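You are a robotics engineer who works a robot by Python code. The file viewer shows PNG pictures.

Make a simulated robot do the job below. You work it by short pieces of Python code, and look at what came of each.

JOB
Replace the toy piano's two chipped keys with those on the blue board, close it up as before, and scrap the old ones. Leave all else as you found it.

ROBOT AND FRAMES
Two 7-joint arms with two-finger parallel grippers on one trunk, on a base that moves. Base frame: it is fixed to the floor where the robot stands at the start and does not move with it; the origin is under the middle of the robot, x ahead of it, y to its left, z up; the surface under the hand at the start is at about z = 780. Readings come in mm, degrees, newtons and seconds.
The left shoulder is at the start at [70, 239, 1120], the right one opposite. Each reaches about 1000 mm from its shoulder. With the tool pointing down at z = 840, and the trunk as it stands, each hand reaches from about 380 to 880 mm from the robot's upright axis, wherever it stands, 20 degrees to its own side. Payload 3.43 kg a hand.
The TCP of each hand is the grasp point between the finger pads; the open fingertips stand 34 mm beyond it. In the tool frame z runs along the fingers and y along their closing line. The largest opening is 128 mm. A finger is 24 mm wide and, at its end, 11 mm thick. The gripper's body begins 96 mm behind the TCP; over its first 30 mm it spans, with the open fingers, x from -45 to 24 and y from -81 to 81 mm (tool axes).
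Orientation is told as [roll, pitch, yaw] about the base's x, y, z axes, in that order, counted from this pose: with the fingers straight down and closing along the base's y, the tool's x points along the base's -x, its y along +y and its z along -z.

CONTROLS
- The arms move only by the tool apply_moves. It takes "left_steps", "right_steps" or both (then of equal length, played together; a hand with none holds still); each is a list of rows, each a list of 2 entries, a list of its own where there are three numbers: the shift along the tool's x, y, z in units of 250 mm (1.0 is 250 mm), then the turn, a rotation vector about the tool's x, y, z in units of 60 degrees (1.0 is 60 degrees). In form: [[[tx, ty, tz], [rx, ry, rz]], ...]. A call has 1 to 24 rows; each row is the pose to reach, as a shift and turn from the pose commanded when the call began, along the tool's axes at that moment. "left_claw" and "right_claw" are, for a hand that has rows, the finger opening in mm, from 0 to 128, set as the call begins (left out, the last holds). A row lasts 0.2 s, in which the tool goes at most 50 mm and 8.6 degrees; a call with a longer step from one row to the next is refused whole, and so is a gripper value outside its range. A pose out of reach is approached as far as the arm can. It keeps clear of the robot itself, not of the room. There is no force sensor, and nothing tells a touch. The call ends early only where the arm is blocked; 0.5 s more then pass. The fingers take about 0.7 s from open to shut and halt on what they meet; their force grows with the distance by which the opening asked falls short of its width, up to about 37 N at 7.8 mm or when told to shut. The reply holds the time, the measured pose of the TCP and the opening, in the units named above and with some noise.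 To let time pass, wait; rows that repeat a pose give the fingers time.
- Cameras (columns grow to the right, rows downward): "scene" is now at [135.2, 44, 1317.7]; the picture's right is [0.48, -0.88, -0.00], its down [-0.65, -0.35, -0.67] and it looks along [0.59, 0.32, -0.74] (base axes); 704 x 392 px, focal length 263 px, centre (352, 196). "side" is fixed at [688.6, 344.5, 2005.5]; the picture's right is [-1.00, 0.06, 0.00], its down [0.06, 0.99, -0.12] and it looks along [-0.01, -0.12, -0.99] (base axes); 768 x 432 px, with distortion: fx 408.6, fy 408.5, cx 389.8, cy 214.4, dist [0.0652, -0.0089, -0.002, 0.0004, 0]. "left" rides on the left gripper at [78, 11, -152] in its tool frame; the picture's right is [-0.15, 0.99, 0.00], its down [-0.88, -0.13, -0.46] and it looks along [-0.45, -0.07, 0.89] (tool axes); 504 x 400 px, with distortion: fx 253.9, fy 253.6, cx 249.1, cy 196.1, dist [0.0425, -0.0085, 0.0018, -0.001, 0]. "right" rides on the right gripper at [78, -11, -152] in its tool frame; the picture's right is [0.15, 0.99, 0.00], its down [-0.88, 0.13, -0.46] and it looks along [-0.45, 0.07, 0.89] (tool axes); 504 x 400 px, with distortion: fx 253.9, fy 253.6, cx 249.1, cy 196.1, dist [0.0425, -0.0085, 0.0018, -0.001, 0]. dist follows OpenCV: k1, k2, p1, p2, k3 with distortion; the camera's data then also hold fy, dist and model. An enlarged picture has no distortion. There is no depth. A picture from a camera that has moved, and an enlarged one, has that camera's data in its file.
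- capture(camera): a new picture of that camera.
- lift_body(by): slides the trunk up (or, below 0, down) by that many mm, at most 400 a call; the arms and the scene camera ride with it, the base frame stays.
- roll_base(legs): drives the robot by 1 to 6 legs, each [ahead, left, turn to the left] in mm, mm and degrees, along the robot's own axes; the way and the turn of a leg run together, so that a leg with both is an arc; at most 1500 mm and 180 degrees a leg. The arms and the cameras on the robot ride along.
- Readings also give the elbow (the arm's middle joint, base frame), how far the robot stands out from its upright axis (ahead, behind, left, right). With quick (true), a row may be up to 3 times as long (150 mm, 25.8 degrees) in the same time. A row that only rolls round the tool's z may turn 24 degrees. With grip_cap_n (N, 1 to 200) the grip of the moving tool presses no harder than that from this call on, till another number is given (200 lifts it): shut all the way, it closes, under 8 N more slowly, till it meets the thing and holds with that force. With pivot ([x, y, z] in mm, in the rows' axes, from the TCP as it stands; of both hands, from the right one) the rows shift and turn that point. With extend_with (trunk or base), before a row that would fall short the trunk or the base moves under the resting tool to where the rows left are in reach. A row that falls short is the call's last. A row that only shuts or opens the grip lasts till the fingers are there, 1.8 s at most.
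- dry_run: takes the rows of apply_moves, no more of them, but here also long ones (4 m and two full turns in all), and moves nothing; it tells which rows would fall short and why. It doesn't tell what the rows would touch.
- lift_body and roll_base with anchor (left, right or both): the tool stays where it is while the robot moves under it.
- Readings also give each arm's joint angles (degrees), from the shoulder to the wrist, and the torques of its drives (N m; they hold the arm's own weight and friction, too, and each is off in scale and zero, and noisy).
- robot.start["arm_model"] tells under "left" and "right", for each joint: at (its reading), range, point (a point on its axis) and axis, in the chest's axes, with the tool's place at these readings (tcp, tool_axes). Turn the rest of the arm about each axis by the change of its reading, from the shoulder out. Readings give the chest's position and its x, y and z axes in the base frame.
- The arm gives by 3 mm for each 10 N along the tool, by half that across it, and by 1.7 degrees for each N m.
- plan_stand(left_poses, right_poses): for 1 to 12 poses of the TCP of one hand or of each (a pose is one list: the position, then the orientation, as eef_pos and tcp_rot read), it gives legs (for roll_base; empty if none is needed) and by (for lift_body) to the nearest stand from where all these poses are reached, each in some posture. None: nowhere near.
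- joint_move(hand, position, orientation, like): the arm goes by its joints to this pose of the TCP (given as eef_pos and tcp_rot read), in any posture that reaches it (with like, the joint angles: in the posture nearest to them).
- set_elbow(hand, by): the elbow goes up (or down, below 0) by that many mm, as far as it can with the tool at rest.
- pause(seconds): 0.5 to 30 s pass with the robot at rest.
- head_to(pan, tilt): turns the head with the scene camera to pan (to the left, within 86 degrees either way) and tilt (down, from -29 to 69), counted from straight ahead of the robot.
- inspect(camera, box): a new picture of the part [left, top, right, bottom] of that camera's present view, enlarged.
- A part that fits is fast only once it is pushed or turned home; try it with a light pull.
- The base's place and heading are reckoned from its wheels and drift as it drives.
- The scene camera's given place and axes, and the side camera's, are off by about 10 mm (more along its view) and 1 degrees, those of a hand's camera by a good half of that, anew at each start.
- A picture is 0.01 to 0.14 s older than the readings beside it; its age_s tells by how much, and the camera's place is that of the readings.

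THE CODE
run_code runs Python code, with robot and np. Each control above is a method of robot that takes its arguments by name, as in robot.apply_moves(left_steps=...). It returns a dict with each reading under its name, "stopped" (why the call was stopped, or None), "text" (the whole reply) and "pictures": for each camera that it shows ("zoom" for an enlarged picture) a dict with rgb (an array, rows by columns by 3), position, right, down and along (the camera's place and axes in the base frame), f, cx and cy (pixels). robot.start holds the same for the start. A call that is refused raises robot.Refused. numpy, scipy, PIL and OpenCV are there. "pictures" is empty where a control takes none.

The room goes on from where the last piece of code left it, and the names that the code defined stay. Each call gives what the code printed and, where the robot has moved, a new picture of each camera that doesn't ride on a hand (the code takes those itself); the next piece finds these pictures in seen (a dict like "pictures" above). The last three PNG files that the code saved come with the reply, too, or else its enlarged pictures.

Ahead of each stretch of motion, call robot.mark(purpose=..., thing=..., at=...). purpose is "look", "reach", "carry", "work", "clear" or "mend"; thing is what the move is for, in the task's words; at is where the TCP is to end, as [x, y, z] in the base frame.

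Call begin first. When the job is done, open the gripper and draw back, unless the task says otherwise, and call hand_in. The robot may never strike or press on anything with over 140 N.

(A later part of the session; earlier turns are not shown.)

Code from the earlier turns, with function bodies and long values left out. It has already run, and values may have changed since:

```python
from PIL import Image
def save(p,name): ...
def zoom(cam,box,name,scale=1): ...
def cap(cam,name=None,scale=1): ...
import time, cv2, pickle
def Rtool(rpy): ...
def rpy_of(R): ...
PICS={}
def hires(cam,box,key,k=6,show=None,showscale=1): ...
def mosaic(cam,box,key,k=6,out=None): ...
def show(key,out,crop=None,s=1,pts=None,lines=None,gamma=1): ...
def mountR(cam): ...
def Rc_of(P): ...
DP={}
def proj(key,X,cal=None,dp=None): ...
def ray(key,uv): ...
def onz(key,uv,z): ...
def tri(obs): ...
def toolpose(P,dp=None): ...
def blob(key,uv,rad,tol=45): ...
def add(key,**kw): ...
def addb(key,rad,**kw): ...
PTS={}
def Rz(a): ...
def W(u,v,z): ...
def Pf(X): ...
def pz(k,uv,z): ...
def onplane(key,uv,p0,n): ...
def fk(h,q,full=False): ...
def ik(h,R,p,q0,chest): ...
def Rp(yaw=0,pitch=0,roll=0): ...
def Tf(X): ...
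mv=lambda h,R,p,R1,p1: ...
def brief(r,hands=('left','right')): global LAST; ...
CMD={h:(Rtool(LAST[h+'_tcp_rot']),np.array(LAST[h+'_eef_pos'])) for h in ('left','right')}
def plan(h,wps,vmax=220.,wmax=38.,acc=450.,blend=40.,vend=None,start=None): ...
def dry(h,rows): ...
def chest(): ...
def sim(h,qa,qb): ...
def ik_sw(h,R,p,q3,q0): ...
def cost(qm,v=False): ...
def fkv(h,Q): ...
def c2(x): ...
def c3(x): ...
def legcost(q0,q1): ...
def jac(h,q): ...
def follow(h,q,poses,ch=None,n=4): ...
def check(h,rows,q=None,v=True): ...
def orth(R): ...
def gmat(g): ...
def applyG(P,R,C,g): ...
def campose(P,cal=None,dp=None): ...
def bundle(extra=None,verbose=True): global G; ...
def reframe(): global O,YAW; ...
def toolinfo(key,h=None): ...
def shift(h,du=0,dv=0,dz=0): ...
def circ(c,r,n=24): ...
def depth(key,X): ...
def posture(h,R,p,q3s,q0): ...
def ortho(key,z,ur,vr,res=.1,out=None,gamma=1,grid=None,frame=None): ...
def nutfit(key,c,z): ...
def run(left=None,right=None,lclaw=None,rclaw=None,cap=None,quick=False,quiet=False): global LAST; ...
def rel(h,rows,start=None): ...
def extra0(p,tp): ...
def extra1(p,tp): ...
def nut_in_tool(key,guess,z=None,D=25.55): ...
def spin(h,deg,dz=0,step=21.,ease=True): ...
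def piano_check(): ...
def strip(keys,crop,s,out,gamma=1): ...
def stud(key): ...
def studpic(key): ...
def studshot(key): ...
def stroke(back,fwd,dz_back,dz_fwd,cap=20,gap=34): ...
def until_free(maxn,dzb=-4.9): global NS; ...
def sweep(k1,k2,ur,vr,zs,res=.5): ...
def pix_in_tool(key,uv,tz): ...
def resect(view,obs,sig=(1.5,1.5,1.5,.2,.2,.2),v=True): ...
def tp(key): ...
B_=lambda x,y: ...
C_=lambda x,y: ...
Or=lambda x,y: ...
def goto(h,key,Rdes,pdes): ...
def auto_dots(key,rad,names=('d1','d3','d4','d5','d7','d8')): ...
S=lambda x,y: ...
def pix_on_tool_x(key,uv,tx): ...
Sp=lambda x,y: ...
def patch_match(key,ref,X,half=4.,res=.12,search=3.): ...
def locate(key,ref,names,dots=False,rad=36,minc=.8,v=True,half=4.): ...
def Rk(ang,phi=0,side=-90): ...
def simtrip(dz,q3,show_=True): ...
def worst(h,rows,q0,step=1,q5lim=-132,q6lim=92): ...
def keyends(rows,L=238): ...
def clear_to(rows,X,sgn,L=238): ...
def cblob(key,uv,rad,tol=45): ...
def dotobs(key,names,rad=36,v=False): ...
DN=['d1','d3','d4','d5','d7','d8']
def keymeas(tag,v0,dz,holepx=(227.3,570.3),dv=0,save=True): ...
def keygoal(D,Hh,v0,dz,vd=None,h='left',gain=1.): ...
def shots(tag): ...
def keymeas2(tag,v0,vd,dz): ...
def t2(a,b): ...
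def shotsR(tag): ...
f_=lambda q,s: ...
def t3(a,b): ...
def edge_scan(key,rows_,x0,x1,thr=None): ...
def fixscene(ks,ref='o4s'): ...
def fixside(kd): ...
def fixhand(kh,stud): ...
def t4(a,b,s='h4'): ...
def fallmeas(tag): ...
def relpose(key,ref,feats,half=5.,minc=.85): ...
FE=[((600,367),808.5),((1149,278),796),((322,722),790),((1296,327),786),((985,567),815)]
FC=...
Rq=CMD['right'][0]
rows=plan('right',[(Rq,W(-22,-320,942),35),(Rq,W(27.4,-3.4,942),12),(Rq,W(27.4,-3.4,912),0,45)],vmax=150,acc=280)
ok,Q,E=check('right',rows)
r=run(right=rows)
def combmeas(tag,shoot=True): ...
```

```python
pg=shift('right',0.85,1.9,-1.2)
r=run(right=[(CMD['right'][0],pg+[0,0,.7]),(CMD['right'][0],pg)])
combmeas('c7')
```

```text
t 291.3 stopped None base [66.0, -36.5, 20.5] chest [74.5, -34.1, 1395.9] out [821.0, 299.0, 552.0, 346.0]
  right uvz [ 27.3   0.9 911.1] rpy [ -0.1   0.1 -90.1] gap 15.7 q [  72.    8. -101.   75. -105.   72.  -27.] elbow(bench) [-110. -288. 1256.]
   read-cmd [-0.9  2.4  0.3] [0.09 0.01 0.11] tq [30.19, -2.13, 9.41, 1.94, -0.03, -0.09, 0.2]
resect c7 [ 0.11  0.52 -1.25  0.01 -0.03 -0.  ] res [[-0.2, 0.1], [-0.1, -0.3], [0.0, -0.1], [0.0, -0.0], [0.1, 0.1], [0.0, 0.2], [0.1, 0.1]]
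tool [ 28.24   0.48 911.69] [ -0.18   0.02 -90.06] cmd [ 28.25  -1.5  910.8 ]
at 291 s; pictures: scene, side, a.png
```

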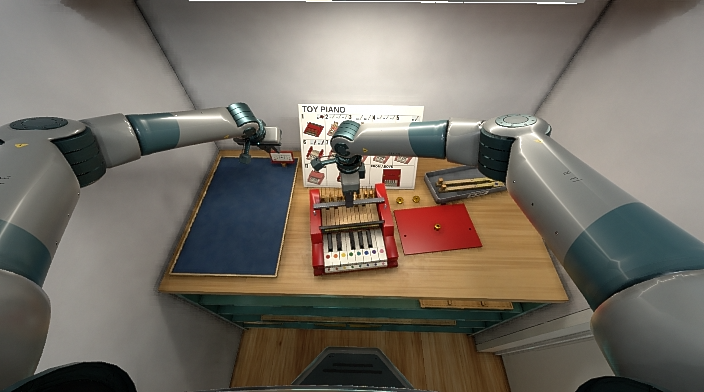

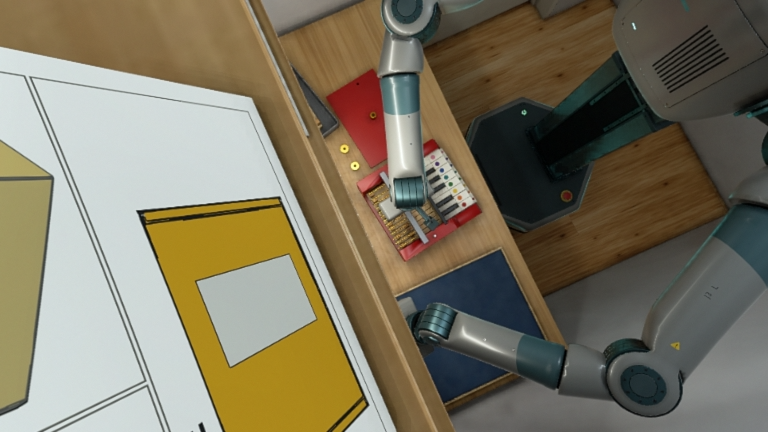

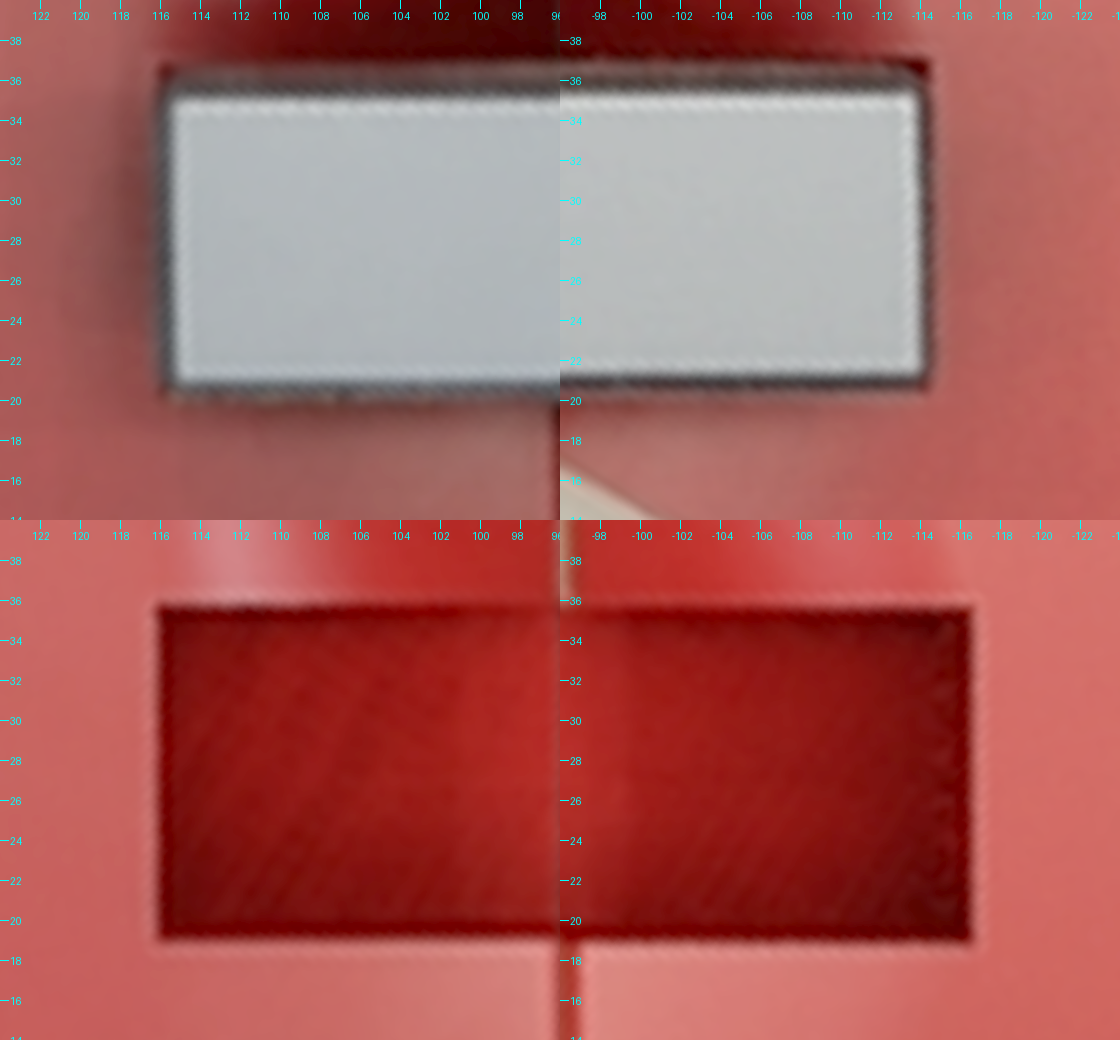

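```python
Rq=CMD['right'][0]
rows=[(Rq,shift('right',-0.75*f,-0.8*f,-z)) for f,z in [(.33,.2),(.67,.4),(1,.7),(1,1.8),(1,3.4),(1,5.2)]]
r=run(right=rows)
combmeas('c8'); show('c8','b.png',crop=(600,0,1150,500),s=1.6)
```

```text
t 292.9 stopped None base [66.0, -36.5, 20.5] chest [74.5, -34.3, 1395.9] out [821.0, 299.0, 552.0, 346.0]
  right uvz [ 26.8  -1.2 907.2] rpy [ -0.1   0.1 -90.1] gap 15.7 q [  72.    8. -101.   75. -105.   72.  -27.] elbow(bench) [-117. -288. 1256.]
   read-cmd [-0.7  1.1  1.6] [0.09 0.01 0.11] tq [29.79, -1.97, 9.56, 1.93, 0.04, -0.05, 0.09]
resect c8 [ 0.99  0.34 -0.37 -0.    0.01  0.03] res [[-0.2, -0.1], [0.0, -0.3], [0.1, -0.2], [0.1, -0.0], [0.1, 0.2], [0.1, 0.4], [-0.1, 0.2]]
tool [ 27.15  -0.1  907.23] [  0.     0.04 -90.09] cmd [ 27.5  -2.3 905.6]
at 293 s; pictures: scene, side, a.png, b.png
```

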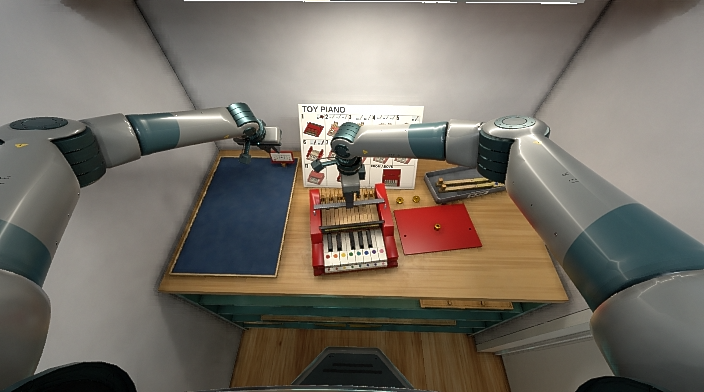

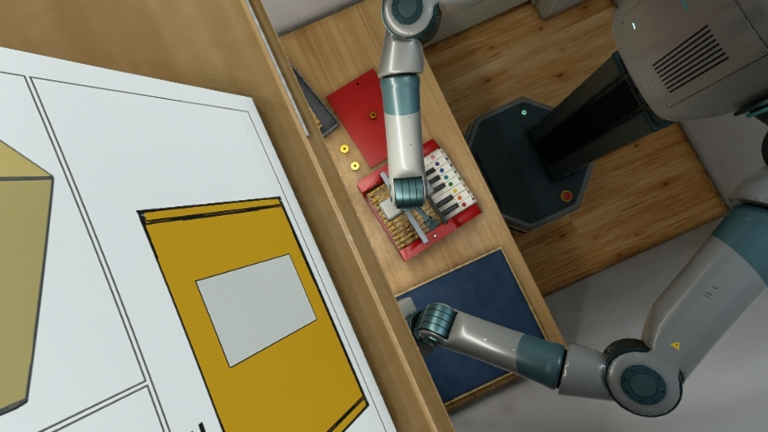

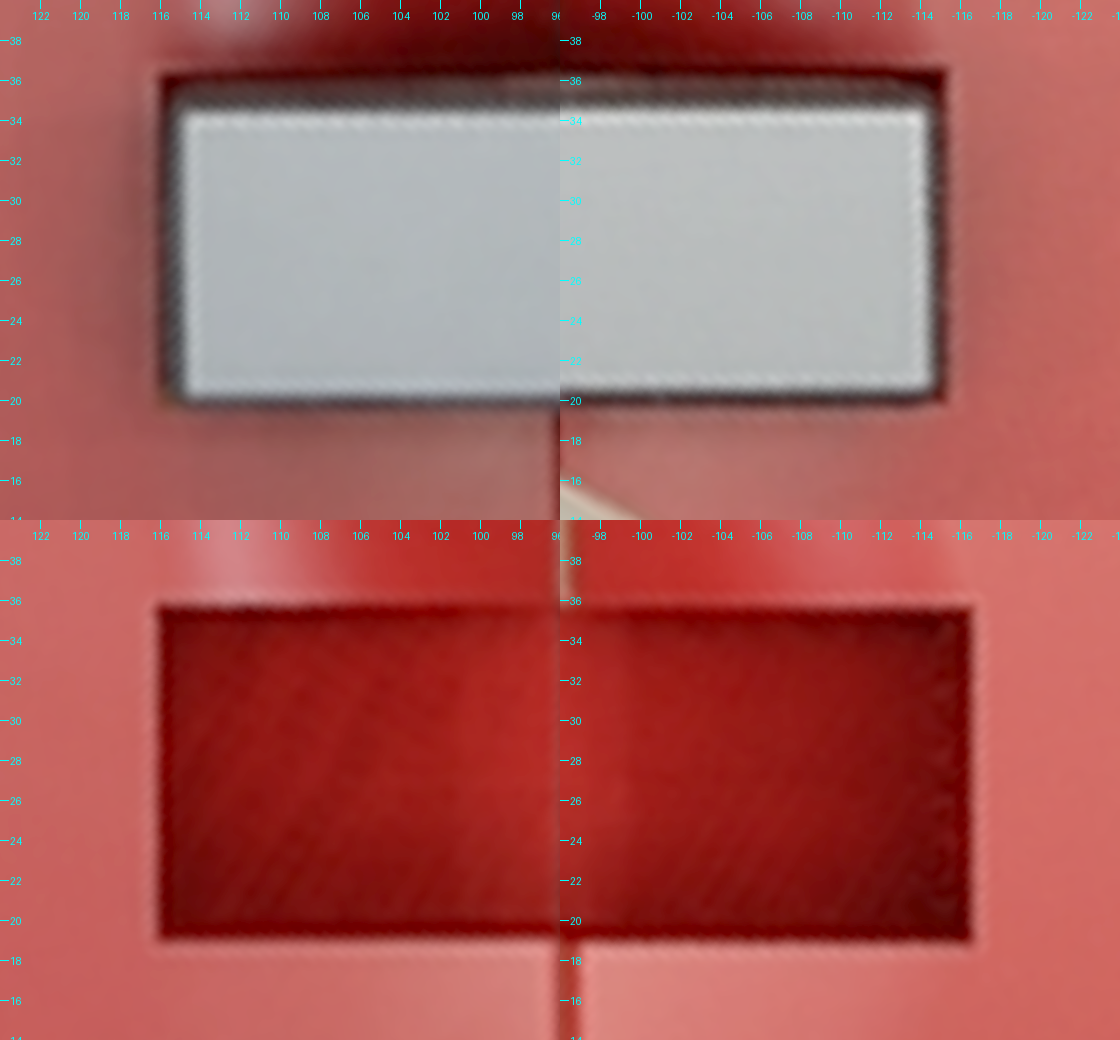

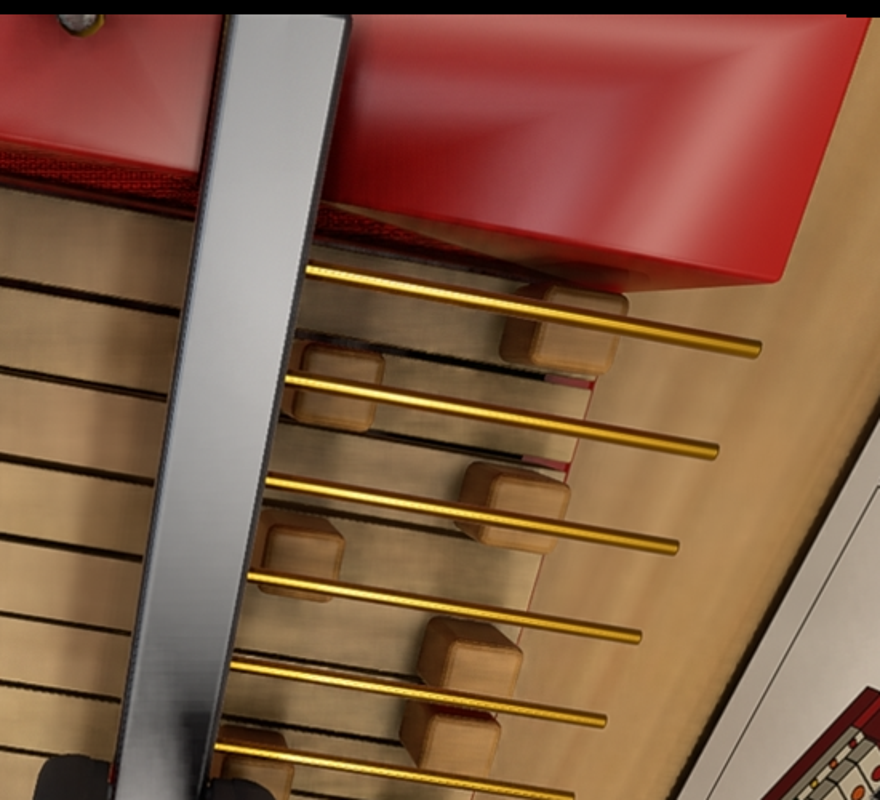

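```python
rows=[(Rq,shift('right',-0.1,-0.15,-z)) for z in (1.8,4,6.2,7.7)]
r=run(right=rows)
combmeas('c9'); show('c9','b.png'); show('c9s','c.png',crop=(40,70,560,330),s=2.5)
```

```text
t 294.1 stopped None base [66.0, -36.5, 20.5] chest [74.2, -34.4, 1396.0] out [820.0, 299.0, 552.0, 345.0]
  right uvz [ 26.5  -0.6 898.3] rpy [ -0.1   0.2 -90.1] gap 15.7 q [  71.    8. -101.   74. -105.   72.  -28.] elbow(bench) [-117. -290. 1252.]
   read-cmd [-0.9  1.9  0.4] [0.19 0.01 0.11] tq [28.64, -2.09, 8.87, 1.58, 0.09, -0.19, 0.08]
resect c9 [ 0.06 -0.09  0.03  0.03 -0.03  0.09] res [[-0.1, 0.2], [0.0, -0.3], [0.1, -0.1], [0.0, -0.1], [0.1, 0.0], [-0.0, 0.0], [0.0, 0.1]]
tool [ 27.25  -0.6  899.51] [ -0.02   0.09 -90.08] cmd [ 27.4   -2.45 897.9 ]
at 294 s; pictures: scene, side, a.png, b.png, c.png
```

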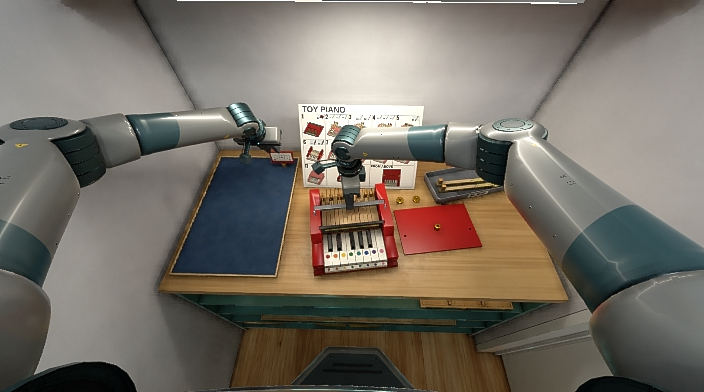

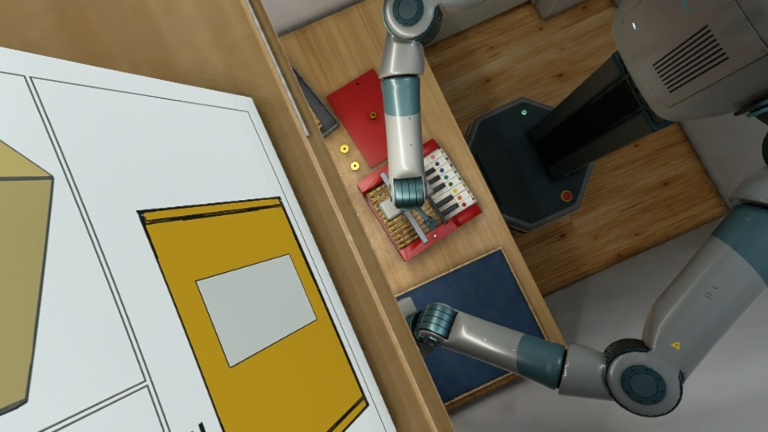

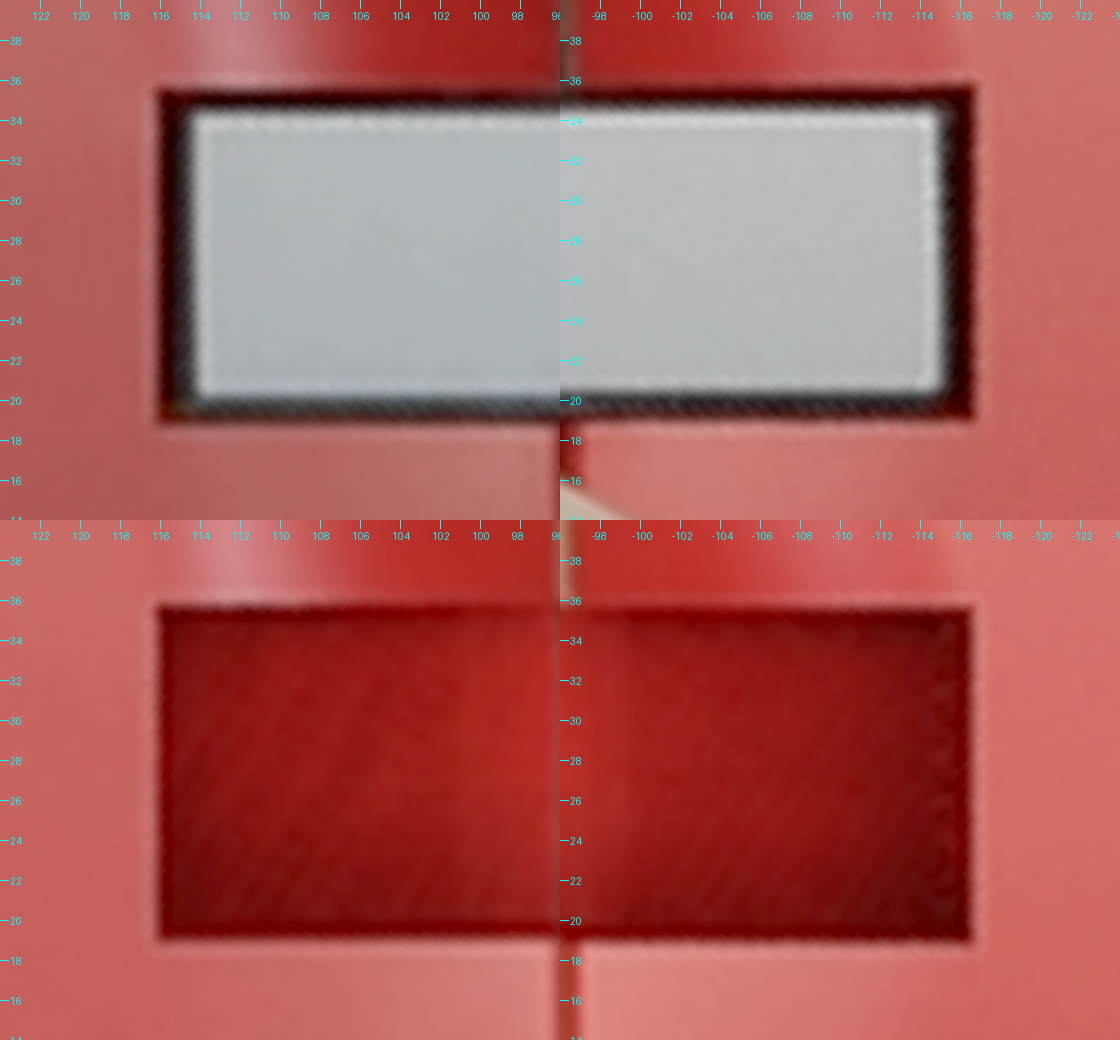

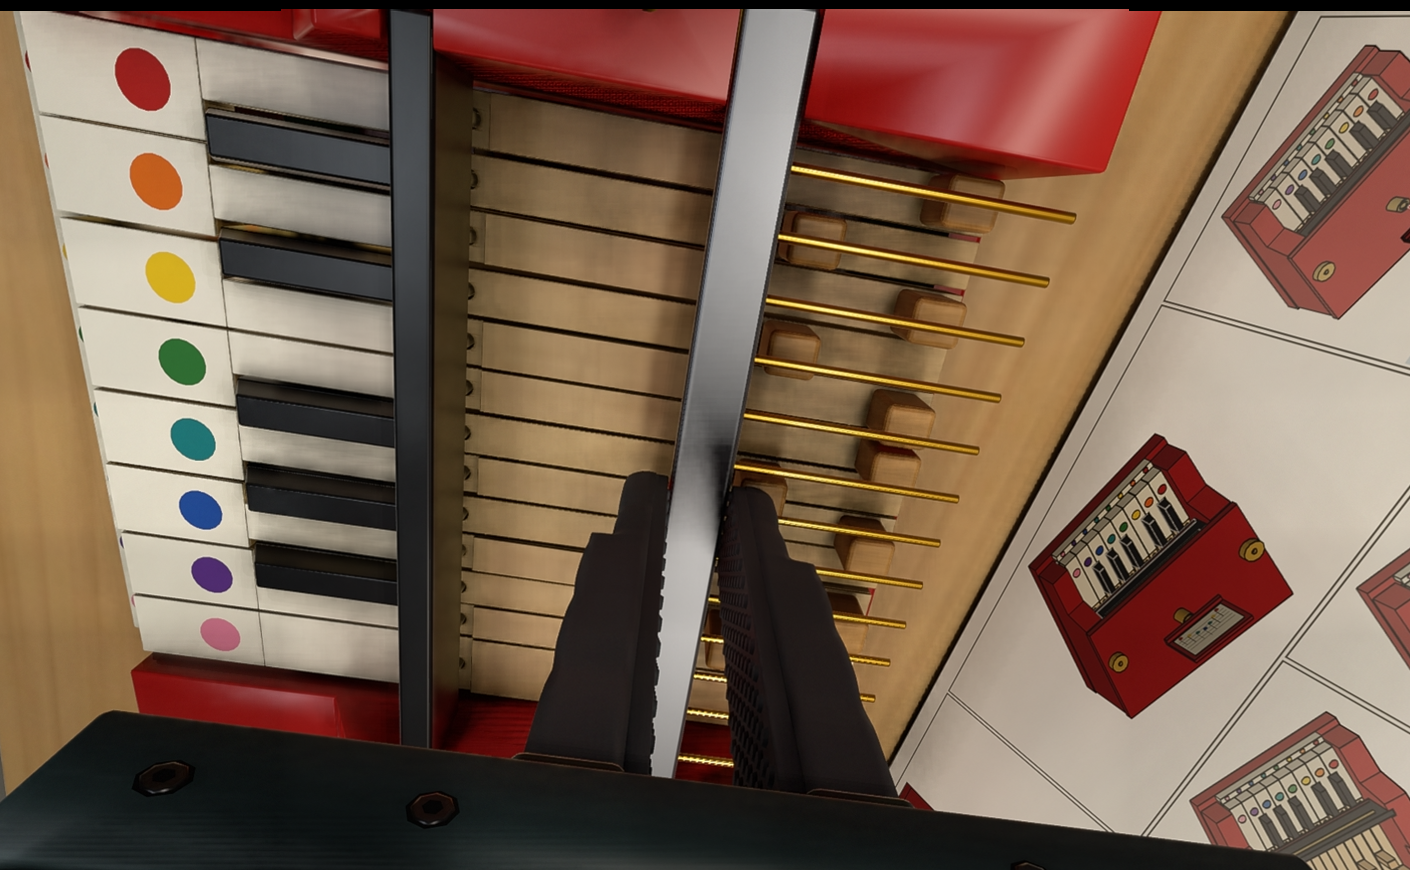

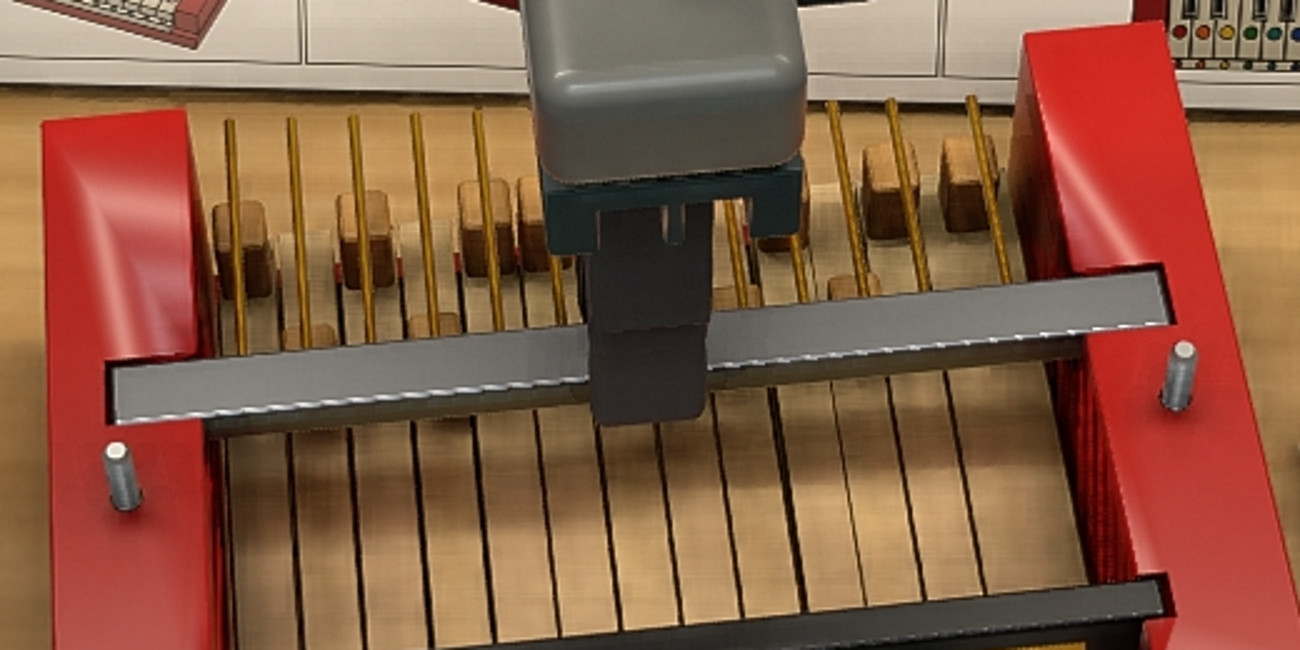

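```python
robot.mark(purpose='clear',thing='comb (chime bar)',at=shift('right',0,0,42).round().tolist())
r=run(right=[CMD['right']],rclaw=28)
rows=plan('right',[(Rq,shift('right',0,0,45),15,120),(Rp(0),W(-49.8,-291,925),35),(Rp(0),W(-49.8,-291,858),5,150),(Rp(0),W(-49.8,-291,824.2),0,55)])
ok,Q,E=check('right',rows); dry('right',rows); assert ok
print(np.array([Pf(p) for R,p in rows]).round().tolist())
robot.mark(purpose='reach',thing='lid, by its brass boss',at=W(-50.5,-288.7,825.5).round().tolist())
r=run(right=rows)
mosaic('right',[20,0,490,290],'e0',k=3,out='a.png'); Rt,pt=tp('e0')
print('boss in tool',pix_in_tool('e0',proj('e0',W(-50.5,-288.7,808.5)),17).round(1))
P=mosaic('side',[352,135,490,265],'sd13',k=6); fixside('sd13'); mosaic('scene',[300,170,405,282],'e0s',k=6); show('e0s','b.png',s=1.7)
mosaic('right',[205,135,305,215],'e0z',k=6); show('e0z','c.png',s=1.5)
```

```text
t 294.7 stopped None base [66.0, -36.5, 20.5] chest [74.1, -34.4, 1396.0] out [821.0, 299.0, 552.0, 344.0]
  right uvz [ 27.   -0.6 898.4] rpy [ -0.1   0.1 -90.1] gap 27.7 q [  71.    8. -101.   74. -105.   72.  -28.] elbow(bench) [-116. -288. 1250.]
   read-cmd [-0.4  1.9  0.5] [0.09 0.01 0.11] tq [28.98, -1.01, 8.01, 2.24, 0.07, 0.01, 0.1]
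right 20 rows; end q [  70.   38. -113.   85. -106.   54. -132.] margins [91. 31. 34. 48. 58. 41. 40.] elbow b -522.0 -285.0 zmin 1254.0 end elbow [-187. -499. 1263.]
right 20 every row is in reach
[[27.0, -2.0, 907.0], [27.0, -2.0, 929.0], [24.0, -17.0, 942.0], [17.0, -41.0, 941.0], [11.0, -65.0, 939.0], [4.0, -88.0, 938.0], [-2.0, -112.0, 936.0], [-8.0, -136.0, 935.0], [-15.0, -160.0, 933.0], [-21.0, -184.0, 932.0], [-28.0, -208.0, 930.0], [-34.0, -232.0, 929.0], [-40.0, -256.0, 927.0], [-47.0, -279.0, 920.0], [-50.0, -291.0, 895.0], [-50.0, -291.0, 867.0], [-50.0, -291.0, 853.0], [-50.0, -291.0, 842.0], [-50.0, -291.0, 832.0], [-50.0, -291.0, 824.0]]
t 299.7 stopped None base [66.0, -36.5, 20.5] chest [73.5, -35.6, 1396.2] out [820.0, 299.0, 550.0, 569.0]
  right uvz [ -49.1 -291.2  824.3] rpy [ 0.2 -0.1  0.2] gap 27.7 q [  70.   39. -113.   86. -106.   54. -132.] elbow(bench) [-188. -501. 1268.]
   read-cmd [ 0.7 -0.2  0.1] [ 0.2  -0.1   0.24] tq [24.82, 2.85, 8.16, 1.5, -0.01, 0.05, 0.15]
tool [ -47.46 -290.87  825.78] [ 0.2  -0.11  0.23] cmd [ -49.8 -291.   824.2]
boss in tool [ 3.2  2.1 17. ]
at 300 s; pictures: scene, side, a.png, b.png, c.png
```

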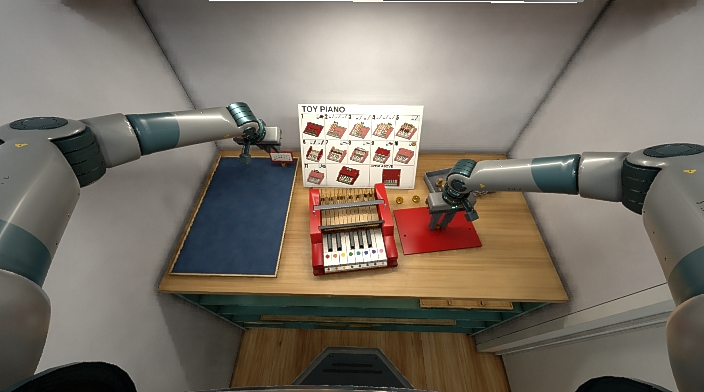

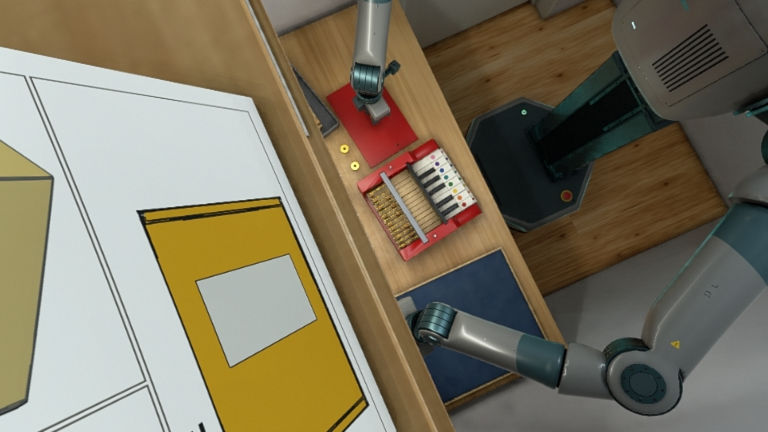

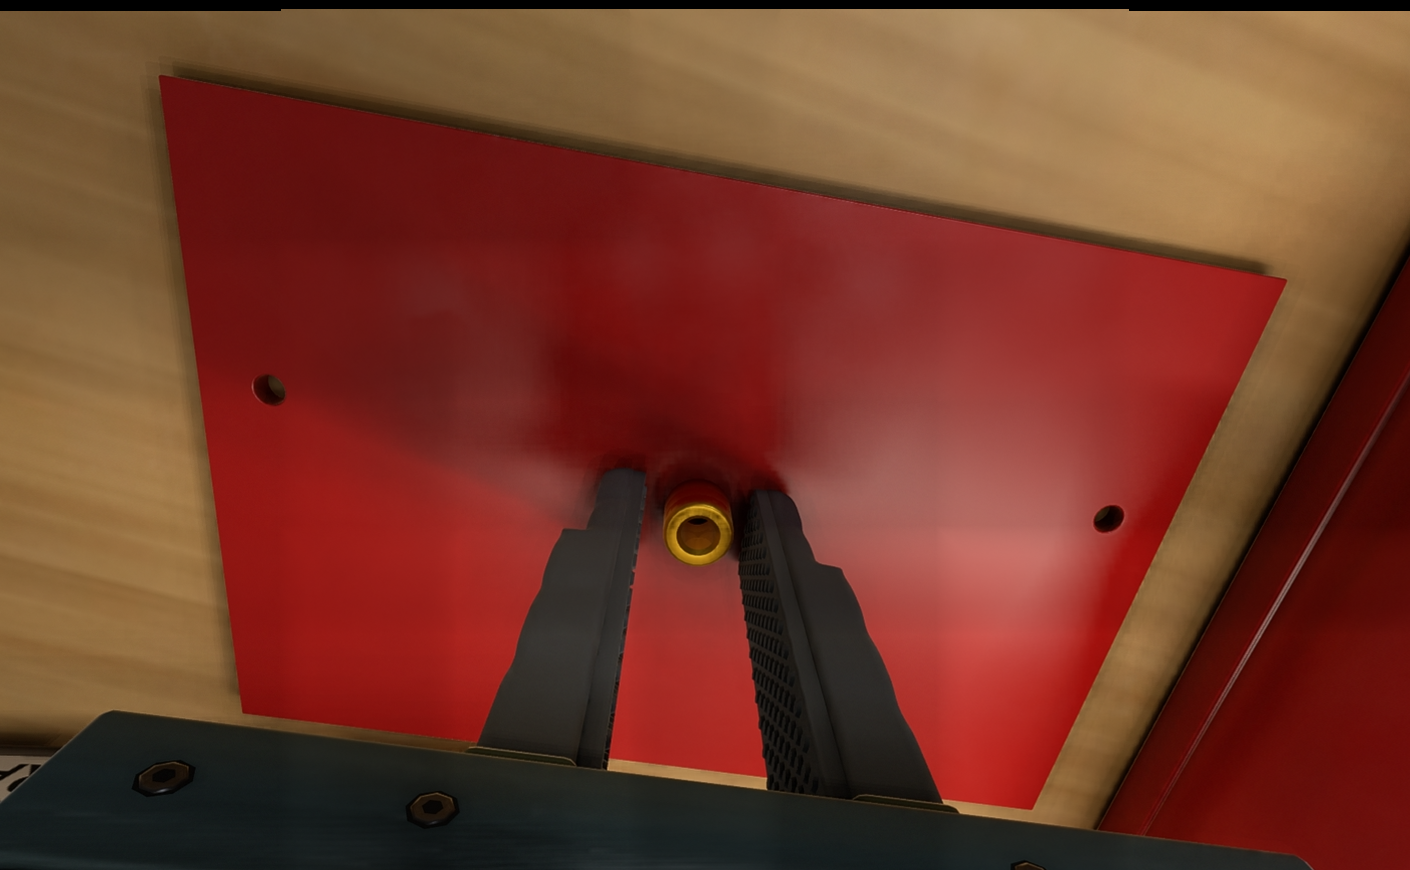

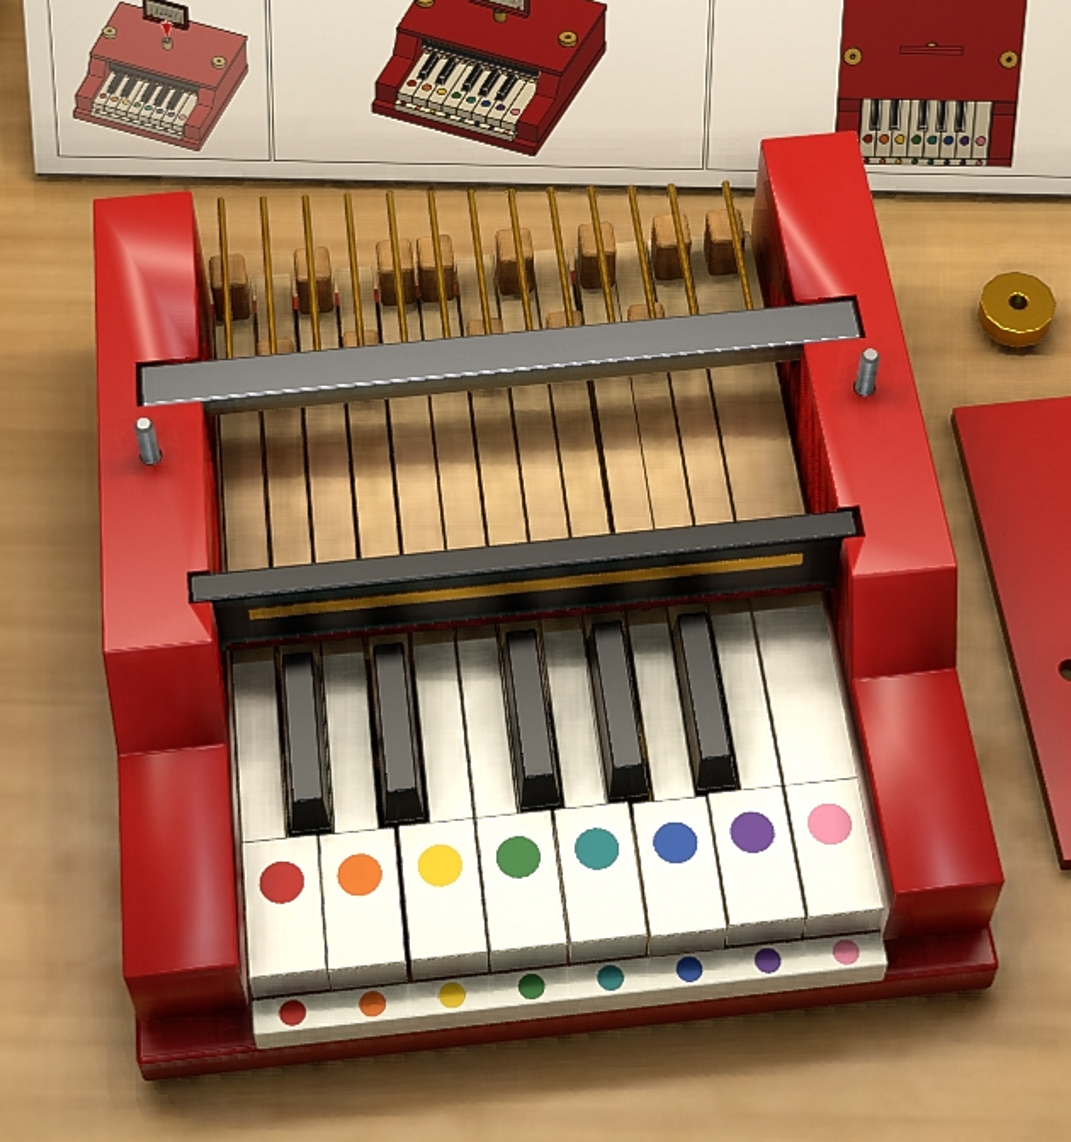

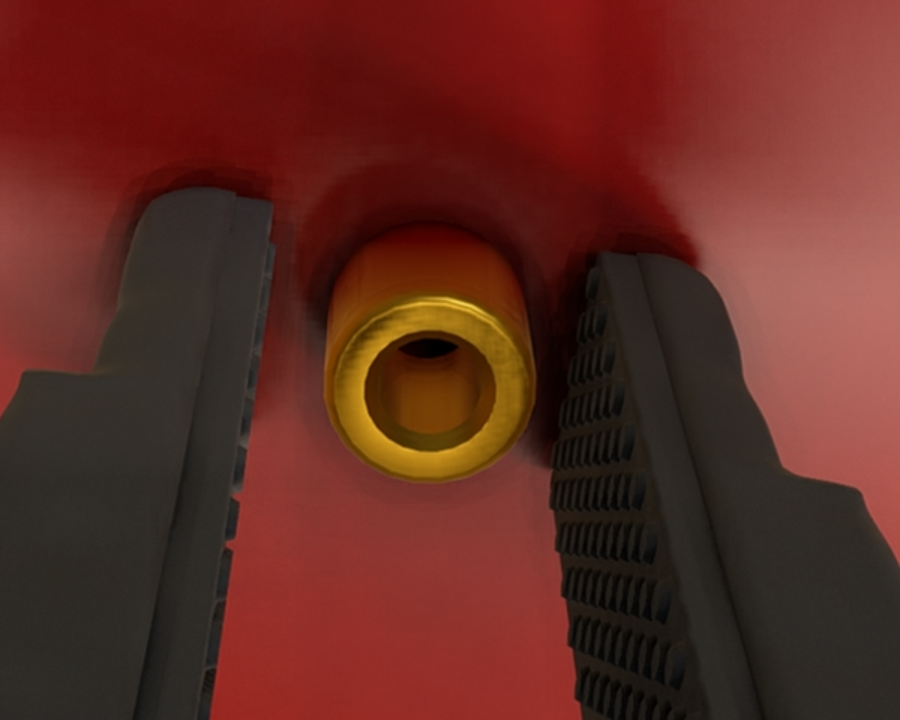

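```python
r=run(right=[CMD['right']]*2,rclaw=0,cap=200)
mosaic('right',[20,0,490,290],'e1',k=3)
assert 16<r['right_finger_gap']<19.5
robot.mark(purpose='carry',thing='lid onto the two studs',at=W(15.3,0,912.5).round().tolist())
r=run(right=plan('right',[(CMD['right'][0],shift('right',0,0,25))],vmax=45))
mosaic('right',[20,0,490,290],'e2',k=3,out='a.png')
def corner(key,uv,r=7):
    g=cv2.GaussianBlur(PICS[key]['rgb'][...,1].astype(np.float32),(0,0),.8); c=np.array([[uv]],np.float32)
    return cv2.cornerSubPix(g,c,(r,r),(-1,-1),(3,40,.01))[0,0]
for k in ('e0','e1','e2'): print(k,[corner(k,q).round(1).tolist() for q in [(160,76),(1286,280),(243,712),(1032,808)]])
```

```text
t 300.5 stopped None base [66.0, -36.5, 20.5] chest [73.5, -35.6, 1396.2] out [820.0, 299.0, 550.0, 568.0]
  right uvz [ -48.1 -290.8  824. ] rpy [0.  0.  0.2] gap 17.9 q [  70.   38. -113.   86. -106.   54. -132.] elbow(bench) [-191. -498. 1267.]
   read-cmd [ 1.7  0.2 -0.2] [-0.    0.    0.24] tq [25.59, 3.26, 7.54, 1.21, 0.27, -0.09, -0.01]
t 301.8 stopped None base [66.0, -36.5, 20.5] chest [73.7, -35.6, 1396.2] out [821.0, 299.0, 550.0, 576.0]
  right uvz [ -47.9 -288.3  849.4] rpy [-0.1  0.1  0.2] gap 17.9 q [  73.   40. -113.   90. -106.   57. -131.] elbow(bench) [-191. -509. 1280.]
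   read-cmd [1.9 2.7 0.2] [-0.1   0.1   0.24] tq [26.47, 4.06, 8.79, 2.09, 0.14, 0.1, 0.1]
e0 [[158.5, 74.69999694824219], [1287.0, 279.29998779296875], [242.3000030517578, 712.7999877929688], [1031.4000244140625, 809.4000244140625]]
e1 [[156.8000030517578, 74.69999694824219], [1286.0999755859375, 279.1000061035156], [240.6999969482422, 712.2000122070312], [1030.5, 810.9000244140625]]
e2 [[156.89999389648438, 74.5999984741211], [1286.800048828125, 278.79998779296875], [239.39999389648438, 706.0999755859375], [1031.9000244140625, 811.2999877929688]]
at 302 s; pictures: scene, side, a.png
```

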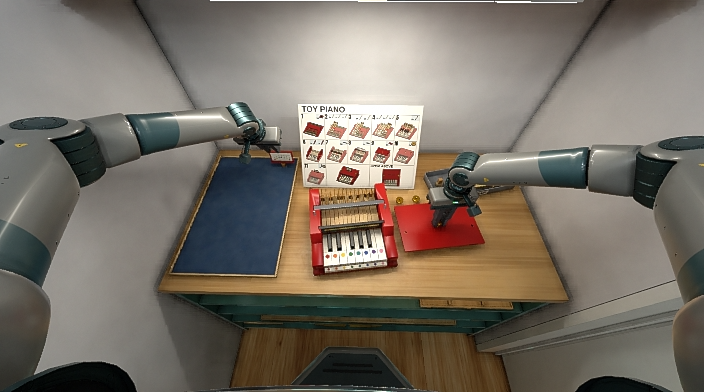

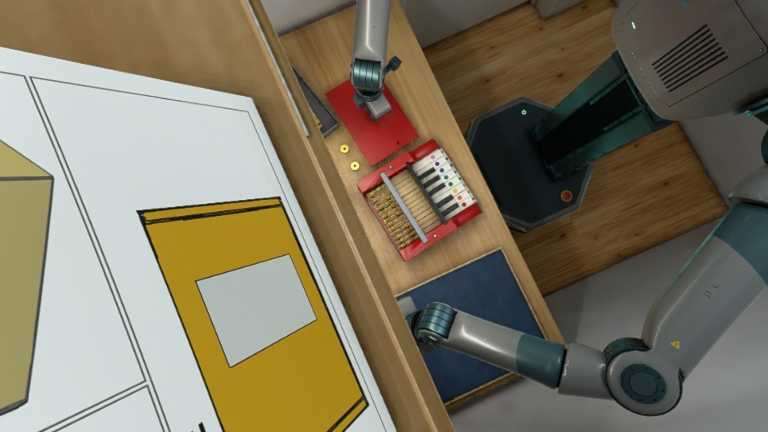

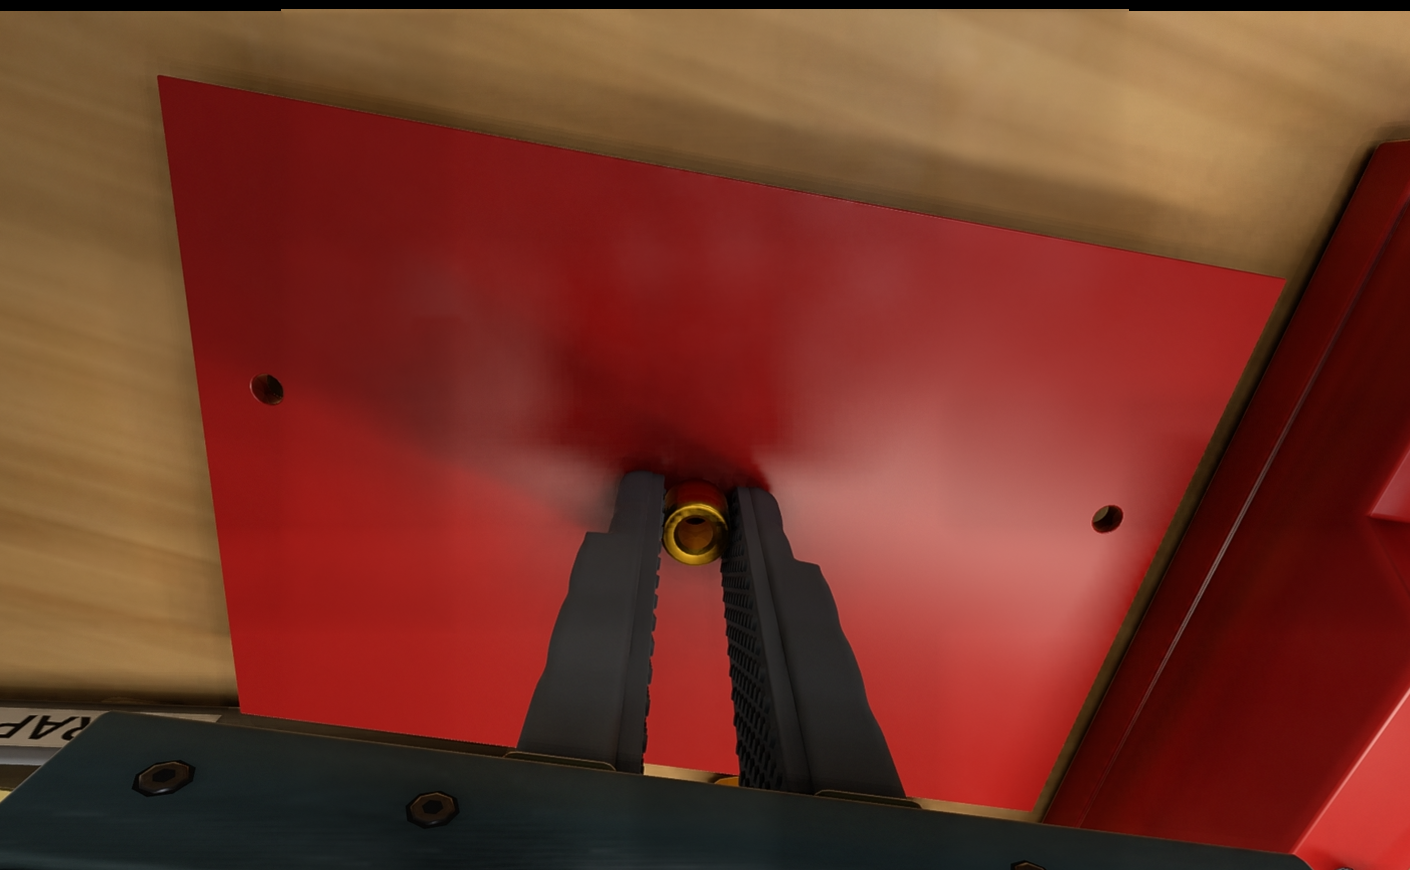

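```python
for z in (34.5,35.5,36.5):
    a=pix_in_tool('e2',(1107.6,519),z); b=pix_in_tool('e2',(267,389.3),z); print(z,a.round(2),b.round(2),np.linalg.norm(a-b).round(2))
HL=pix_in_tool('e2',(1107.6,519),35.5); HR=pix_in_tool('e2',(267,389.3),35.5)
ang=np.degrees(np.arctan2(HL[0]-HR[0],HL[1]-HR[1])); mid=(HL+HR)/2; print(ang,mid)
# tool x = -u: a left hole further along +x means the lid is turned counter-clockwise
Rl=Rp(-ang-0.15); tu=0.1+mid[0]; tv=-0.15-mid[1]; print(tu,tv)
rows=plan('right',[(CMD['right'][0],W(-49,-292,958),22),(Rl,W(tu+0.3,tv-1.5,958),10),(Rl,W(tu+0.3,tv-1.5,935),0,40)],vmax=170,acc=300)
print(np.array([Pf(p) for R,p in rows]).round().tolist())
ok,Q,E=check('right',rows); dry('right',rows); assert ok
r=run(right=rows)
shotsR('e3'); fixside('e3d'); show('e3','a.png'); show('e3s','b.png',s=1.7); show('e3d','c.png',s=1.4)
```

```text
34.5 [ 18.1  111.72  34.5 ] [  18.32 -111.72   34.5 ] 223.43
35.5 [ 17.8  112.36  35.5 ] [  18.02 -112.22   35.5 ] 224.58
36.5 [ 17.5  113.01  36.5 ] [  17.72 -112.73   36.5 ] 225.73
-0.0571353916761965 [17.90784143  0.0694034  35.5       ]
18.007841433787778 -0.21940340192791438
[[-50.0, -291.0, 855.0], [-50.0, -291.0, 873.0], [-49.0, -291.0, 902.0], [-49.0, -292.0, 936.0], [-45.0, -276.0, 958.0], [-38.0, -244.0, 958.0], [-30.0, -211.0, 958.0], [-23.0, -178.0, 958.0], [-15.0, -145.0, 958.0], [-7.0, -112.0, 958.0], [0.0, -79.0, 958.0], [8.0, -46.0, 958.0], [14.0, -18.0, 958.0], [18.0, -4.0, 955.0], [18.0, -2.0, 948.0], [18.0, -2.0, 940.0], [18.0, -2.0, 935.0]]
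right 17 rows; end q [  77.    8. -107.   78.  -99.   69. -114.] margins [88. 31. 34. 45. 59. 44. 41.] elbow b -533.0 -291.0 zmin 1282.0 end elbow [-102. -291. 1294.]
right 17 every row is in reach
t 306.4 stopped None base [66.0, -36.5, 20.5] chest [73.4, -33.7, 1395.8] out [820.0, 299.0, 552.0, 353.0]
  right uvz [ 15.8  -1.2 935.3] rpy [-0.1  0.1  0.2] gap 0.0 q [  78.    9. -107.   80. -100.   70. -113.] elbow(bench) [-100. -296. 1297.]
   read-cmd [-2.5  0.5  0.3] [-0.1   0.1   0.33] tq [29.19, -0.17, 8.67, 1.27, -0.07, -0.12, 0.18]
at 306 s; pictures: scene, side, a.png, b.png, c.png
```

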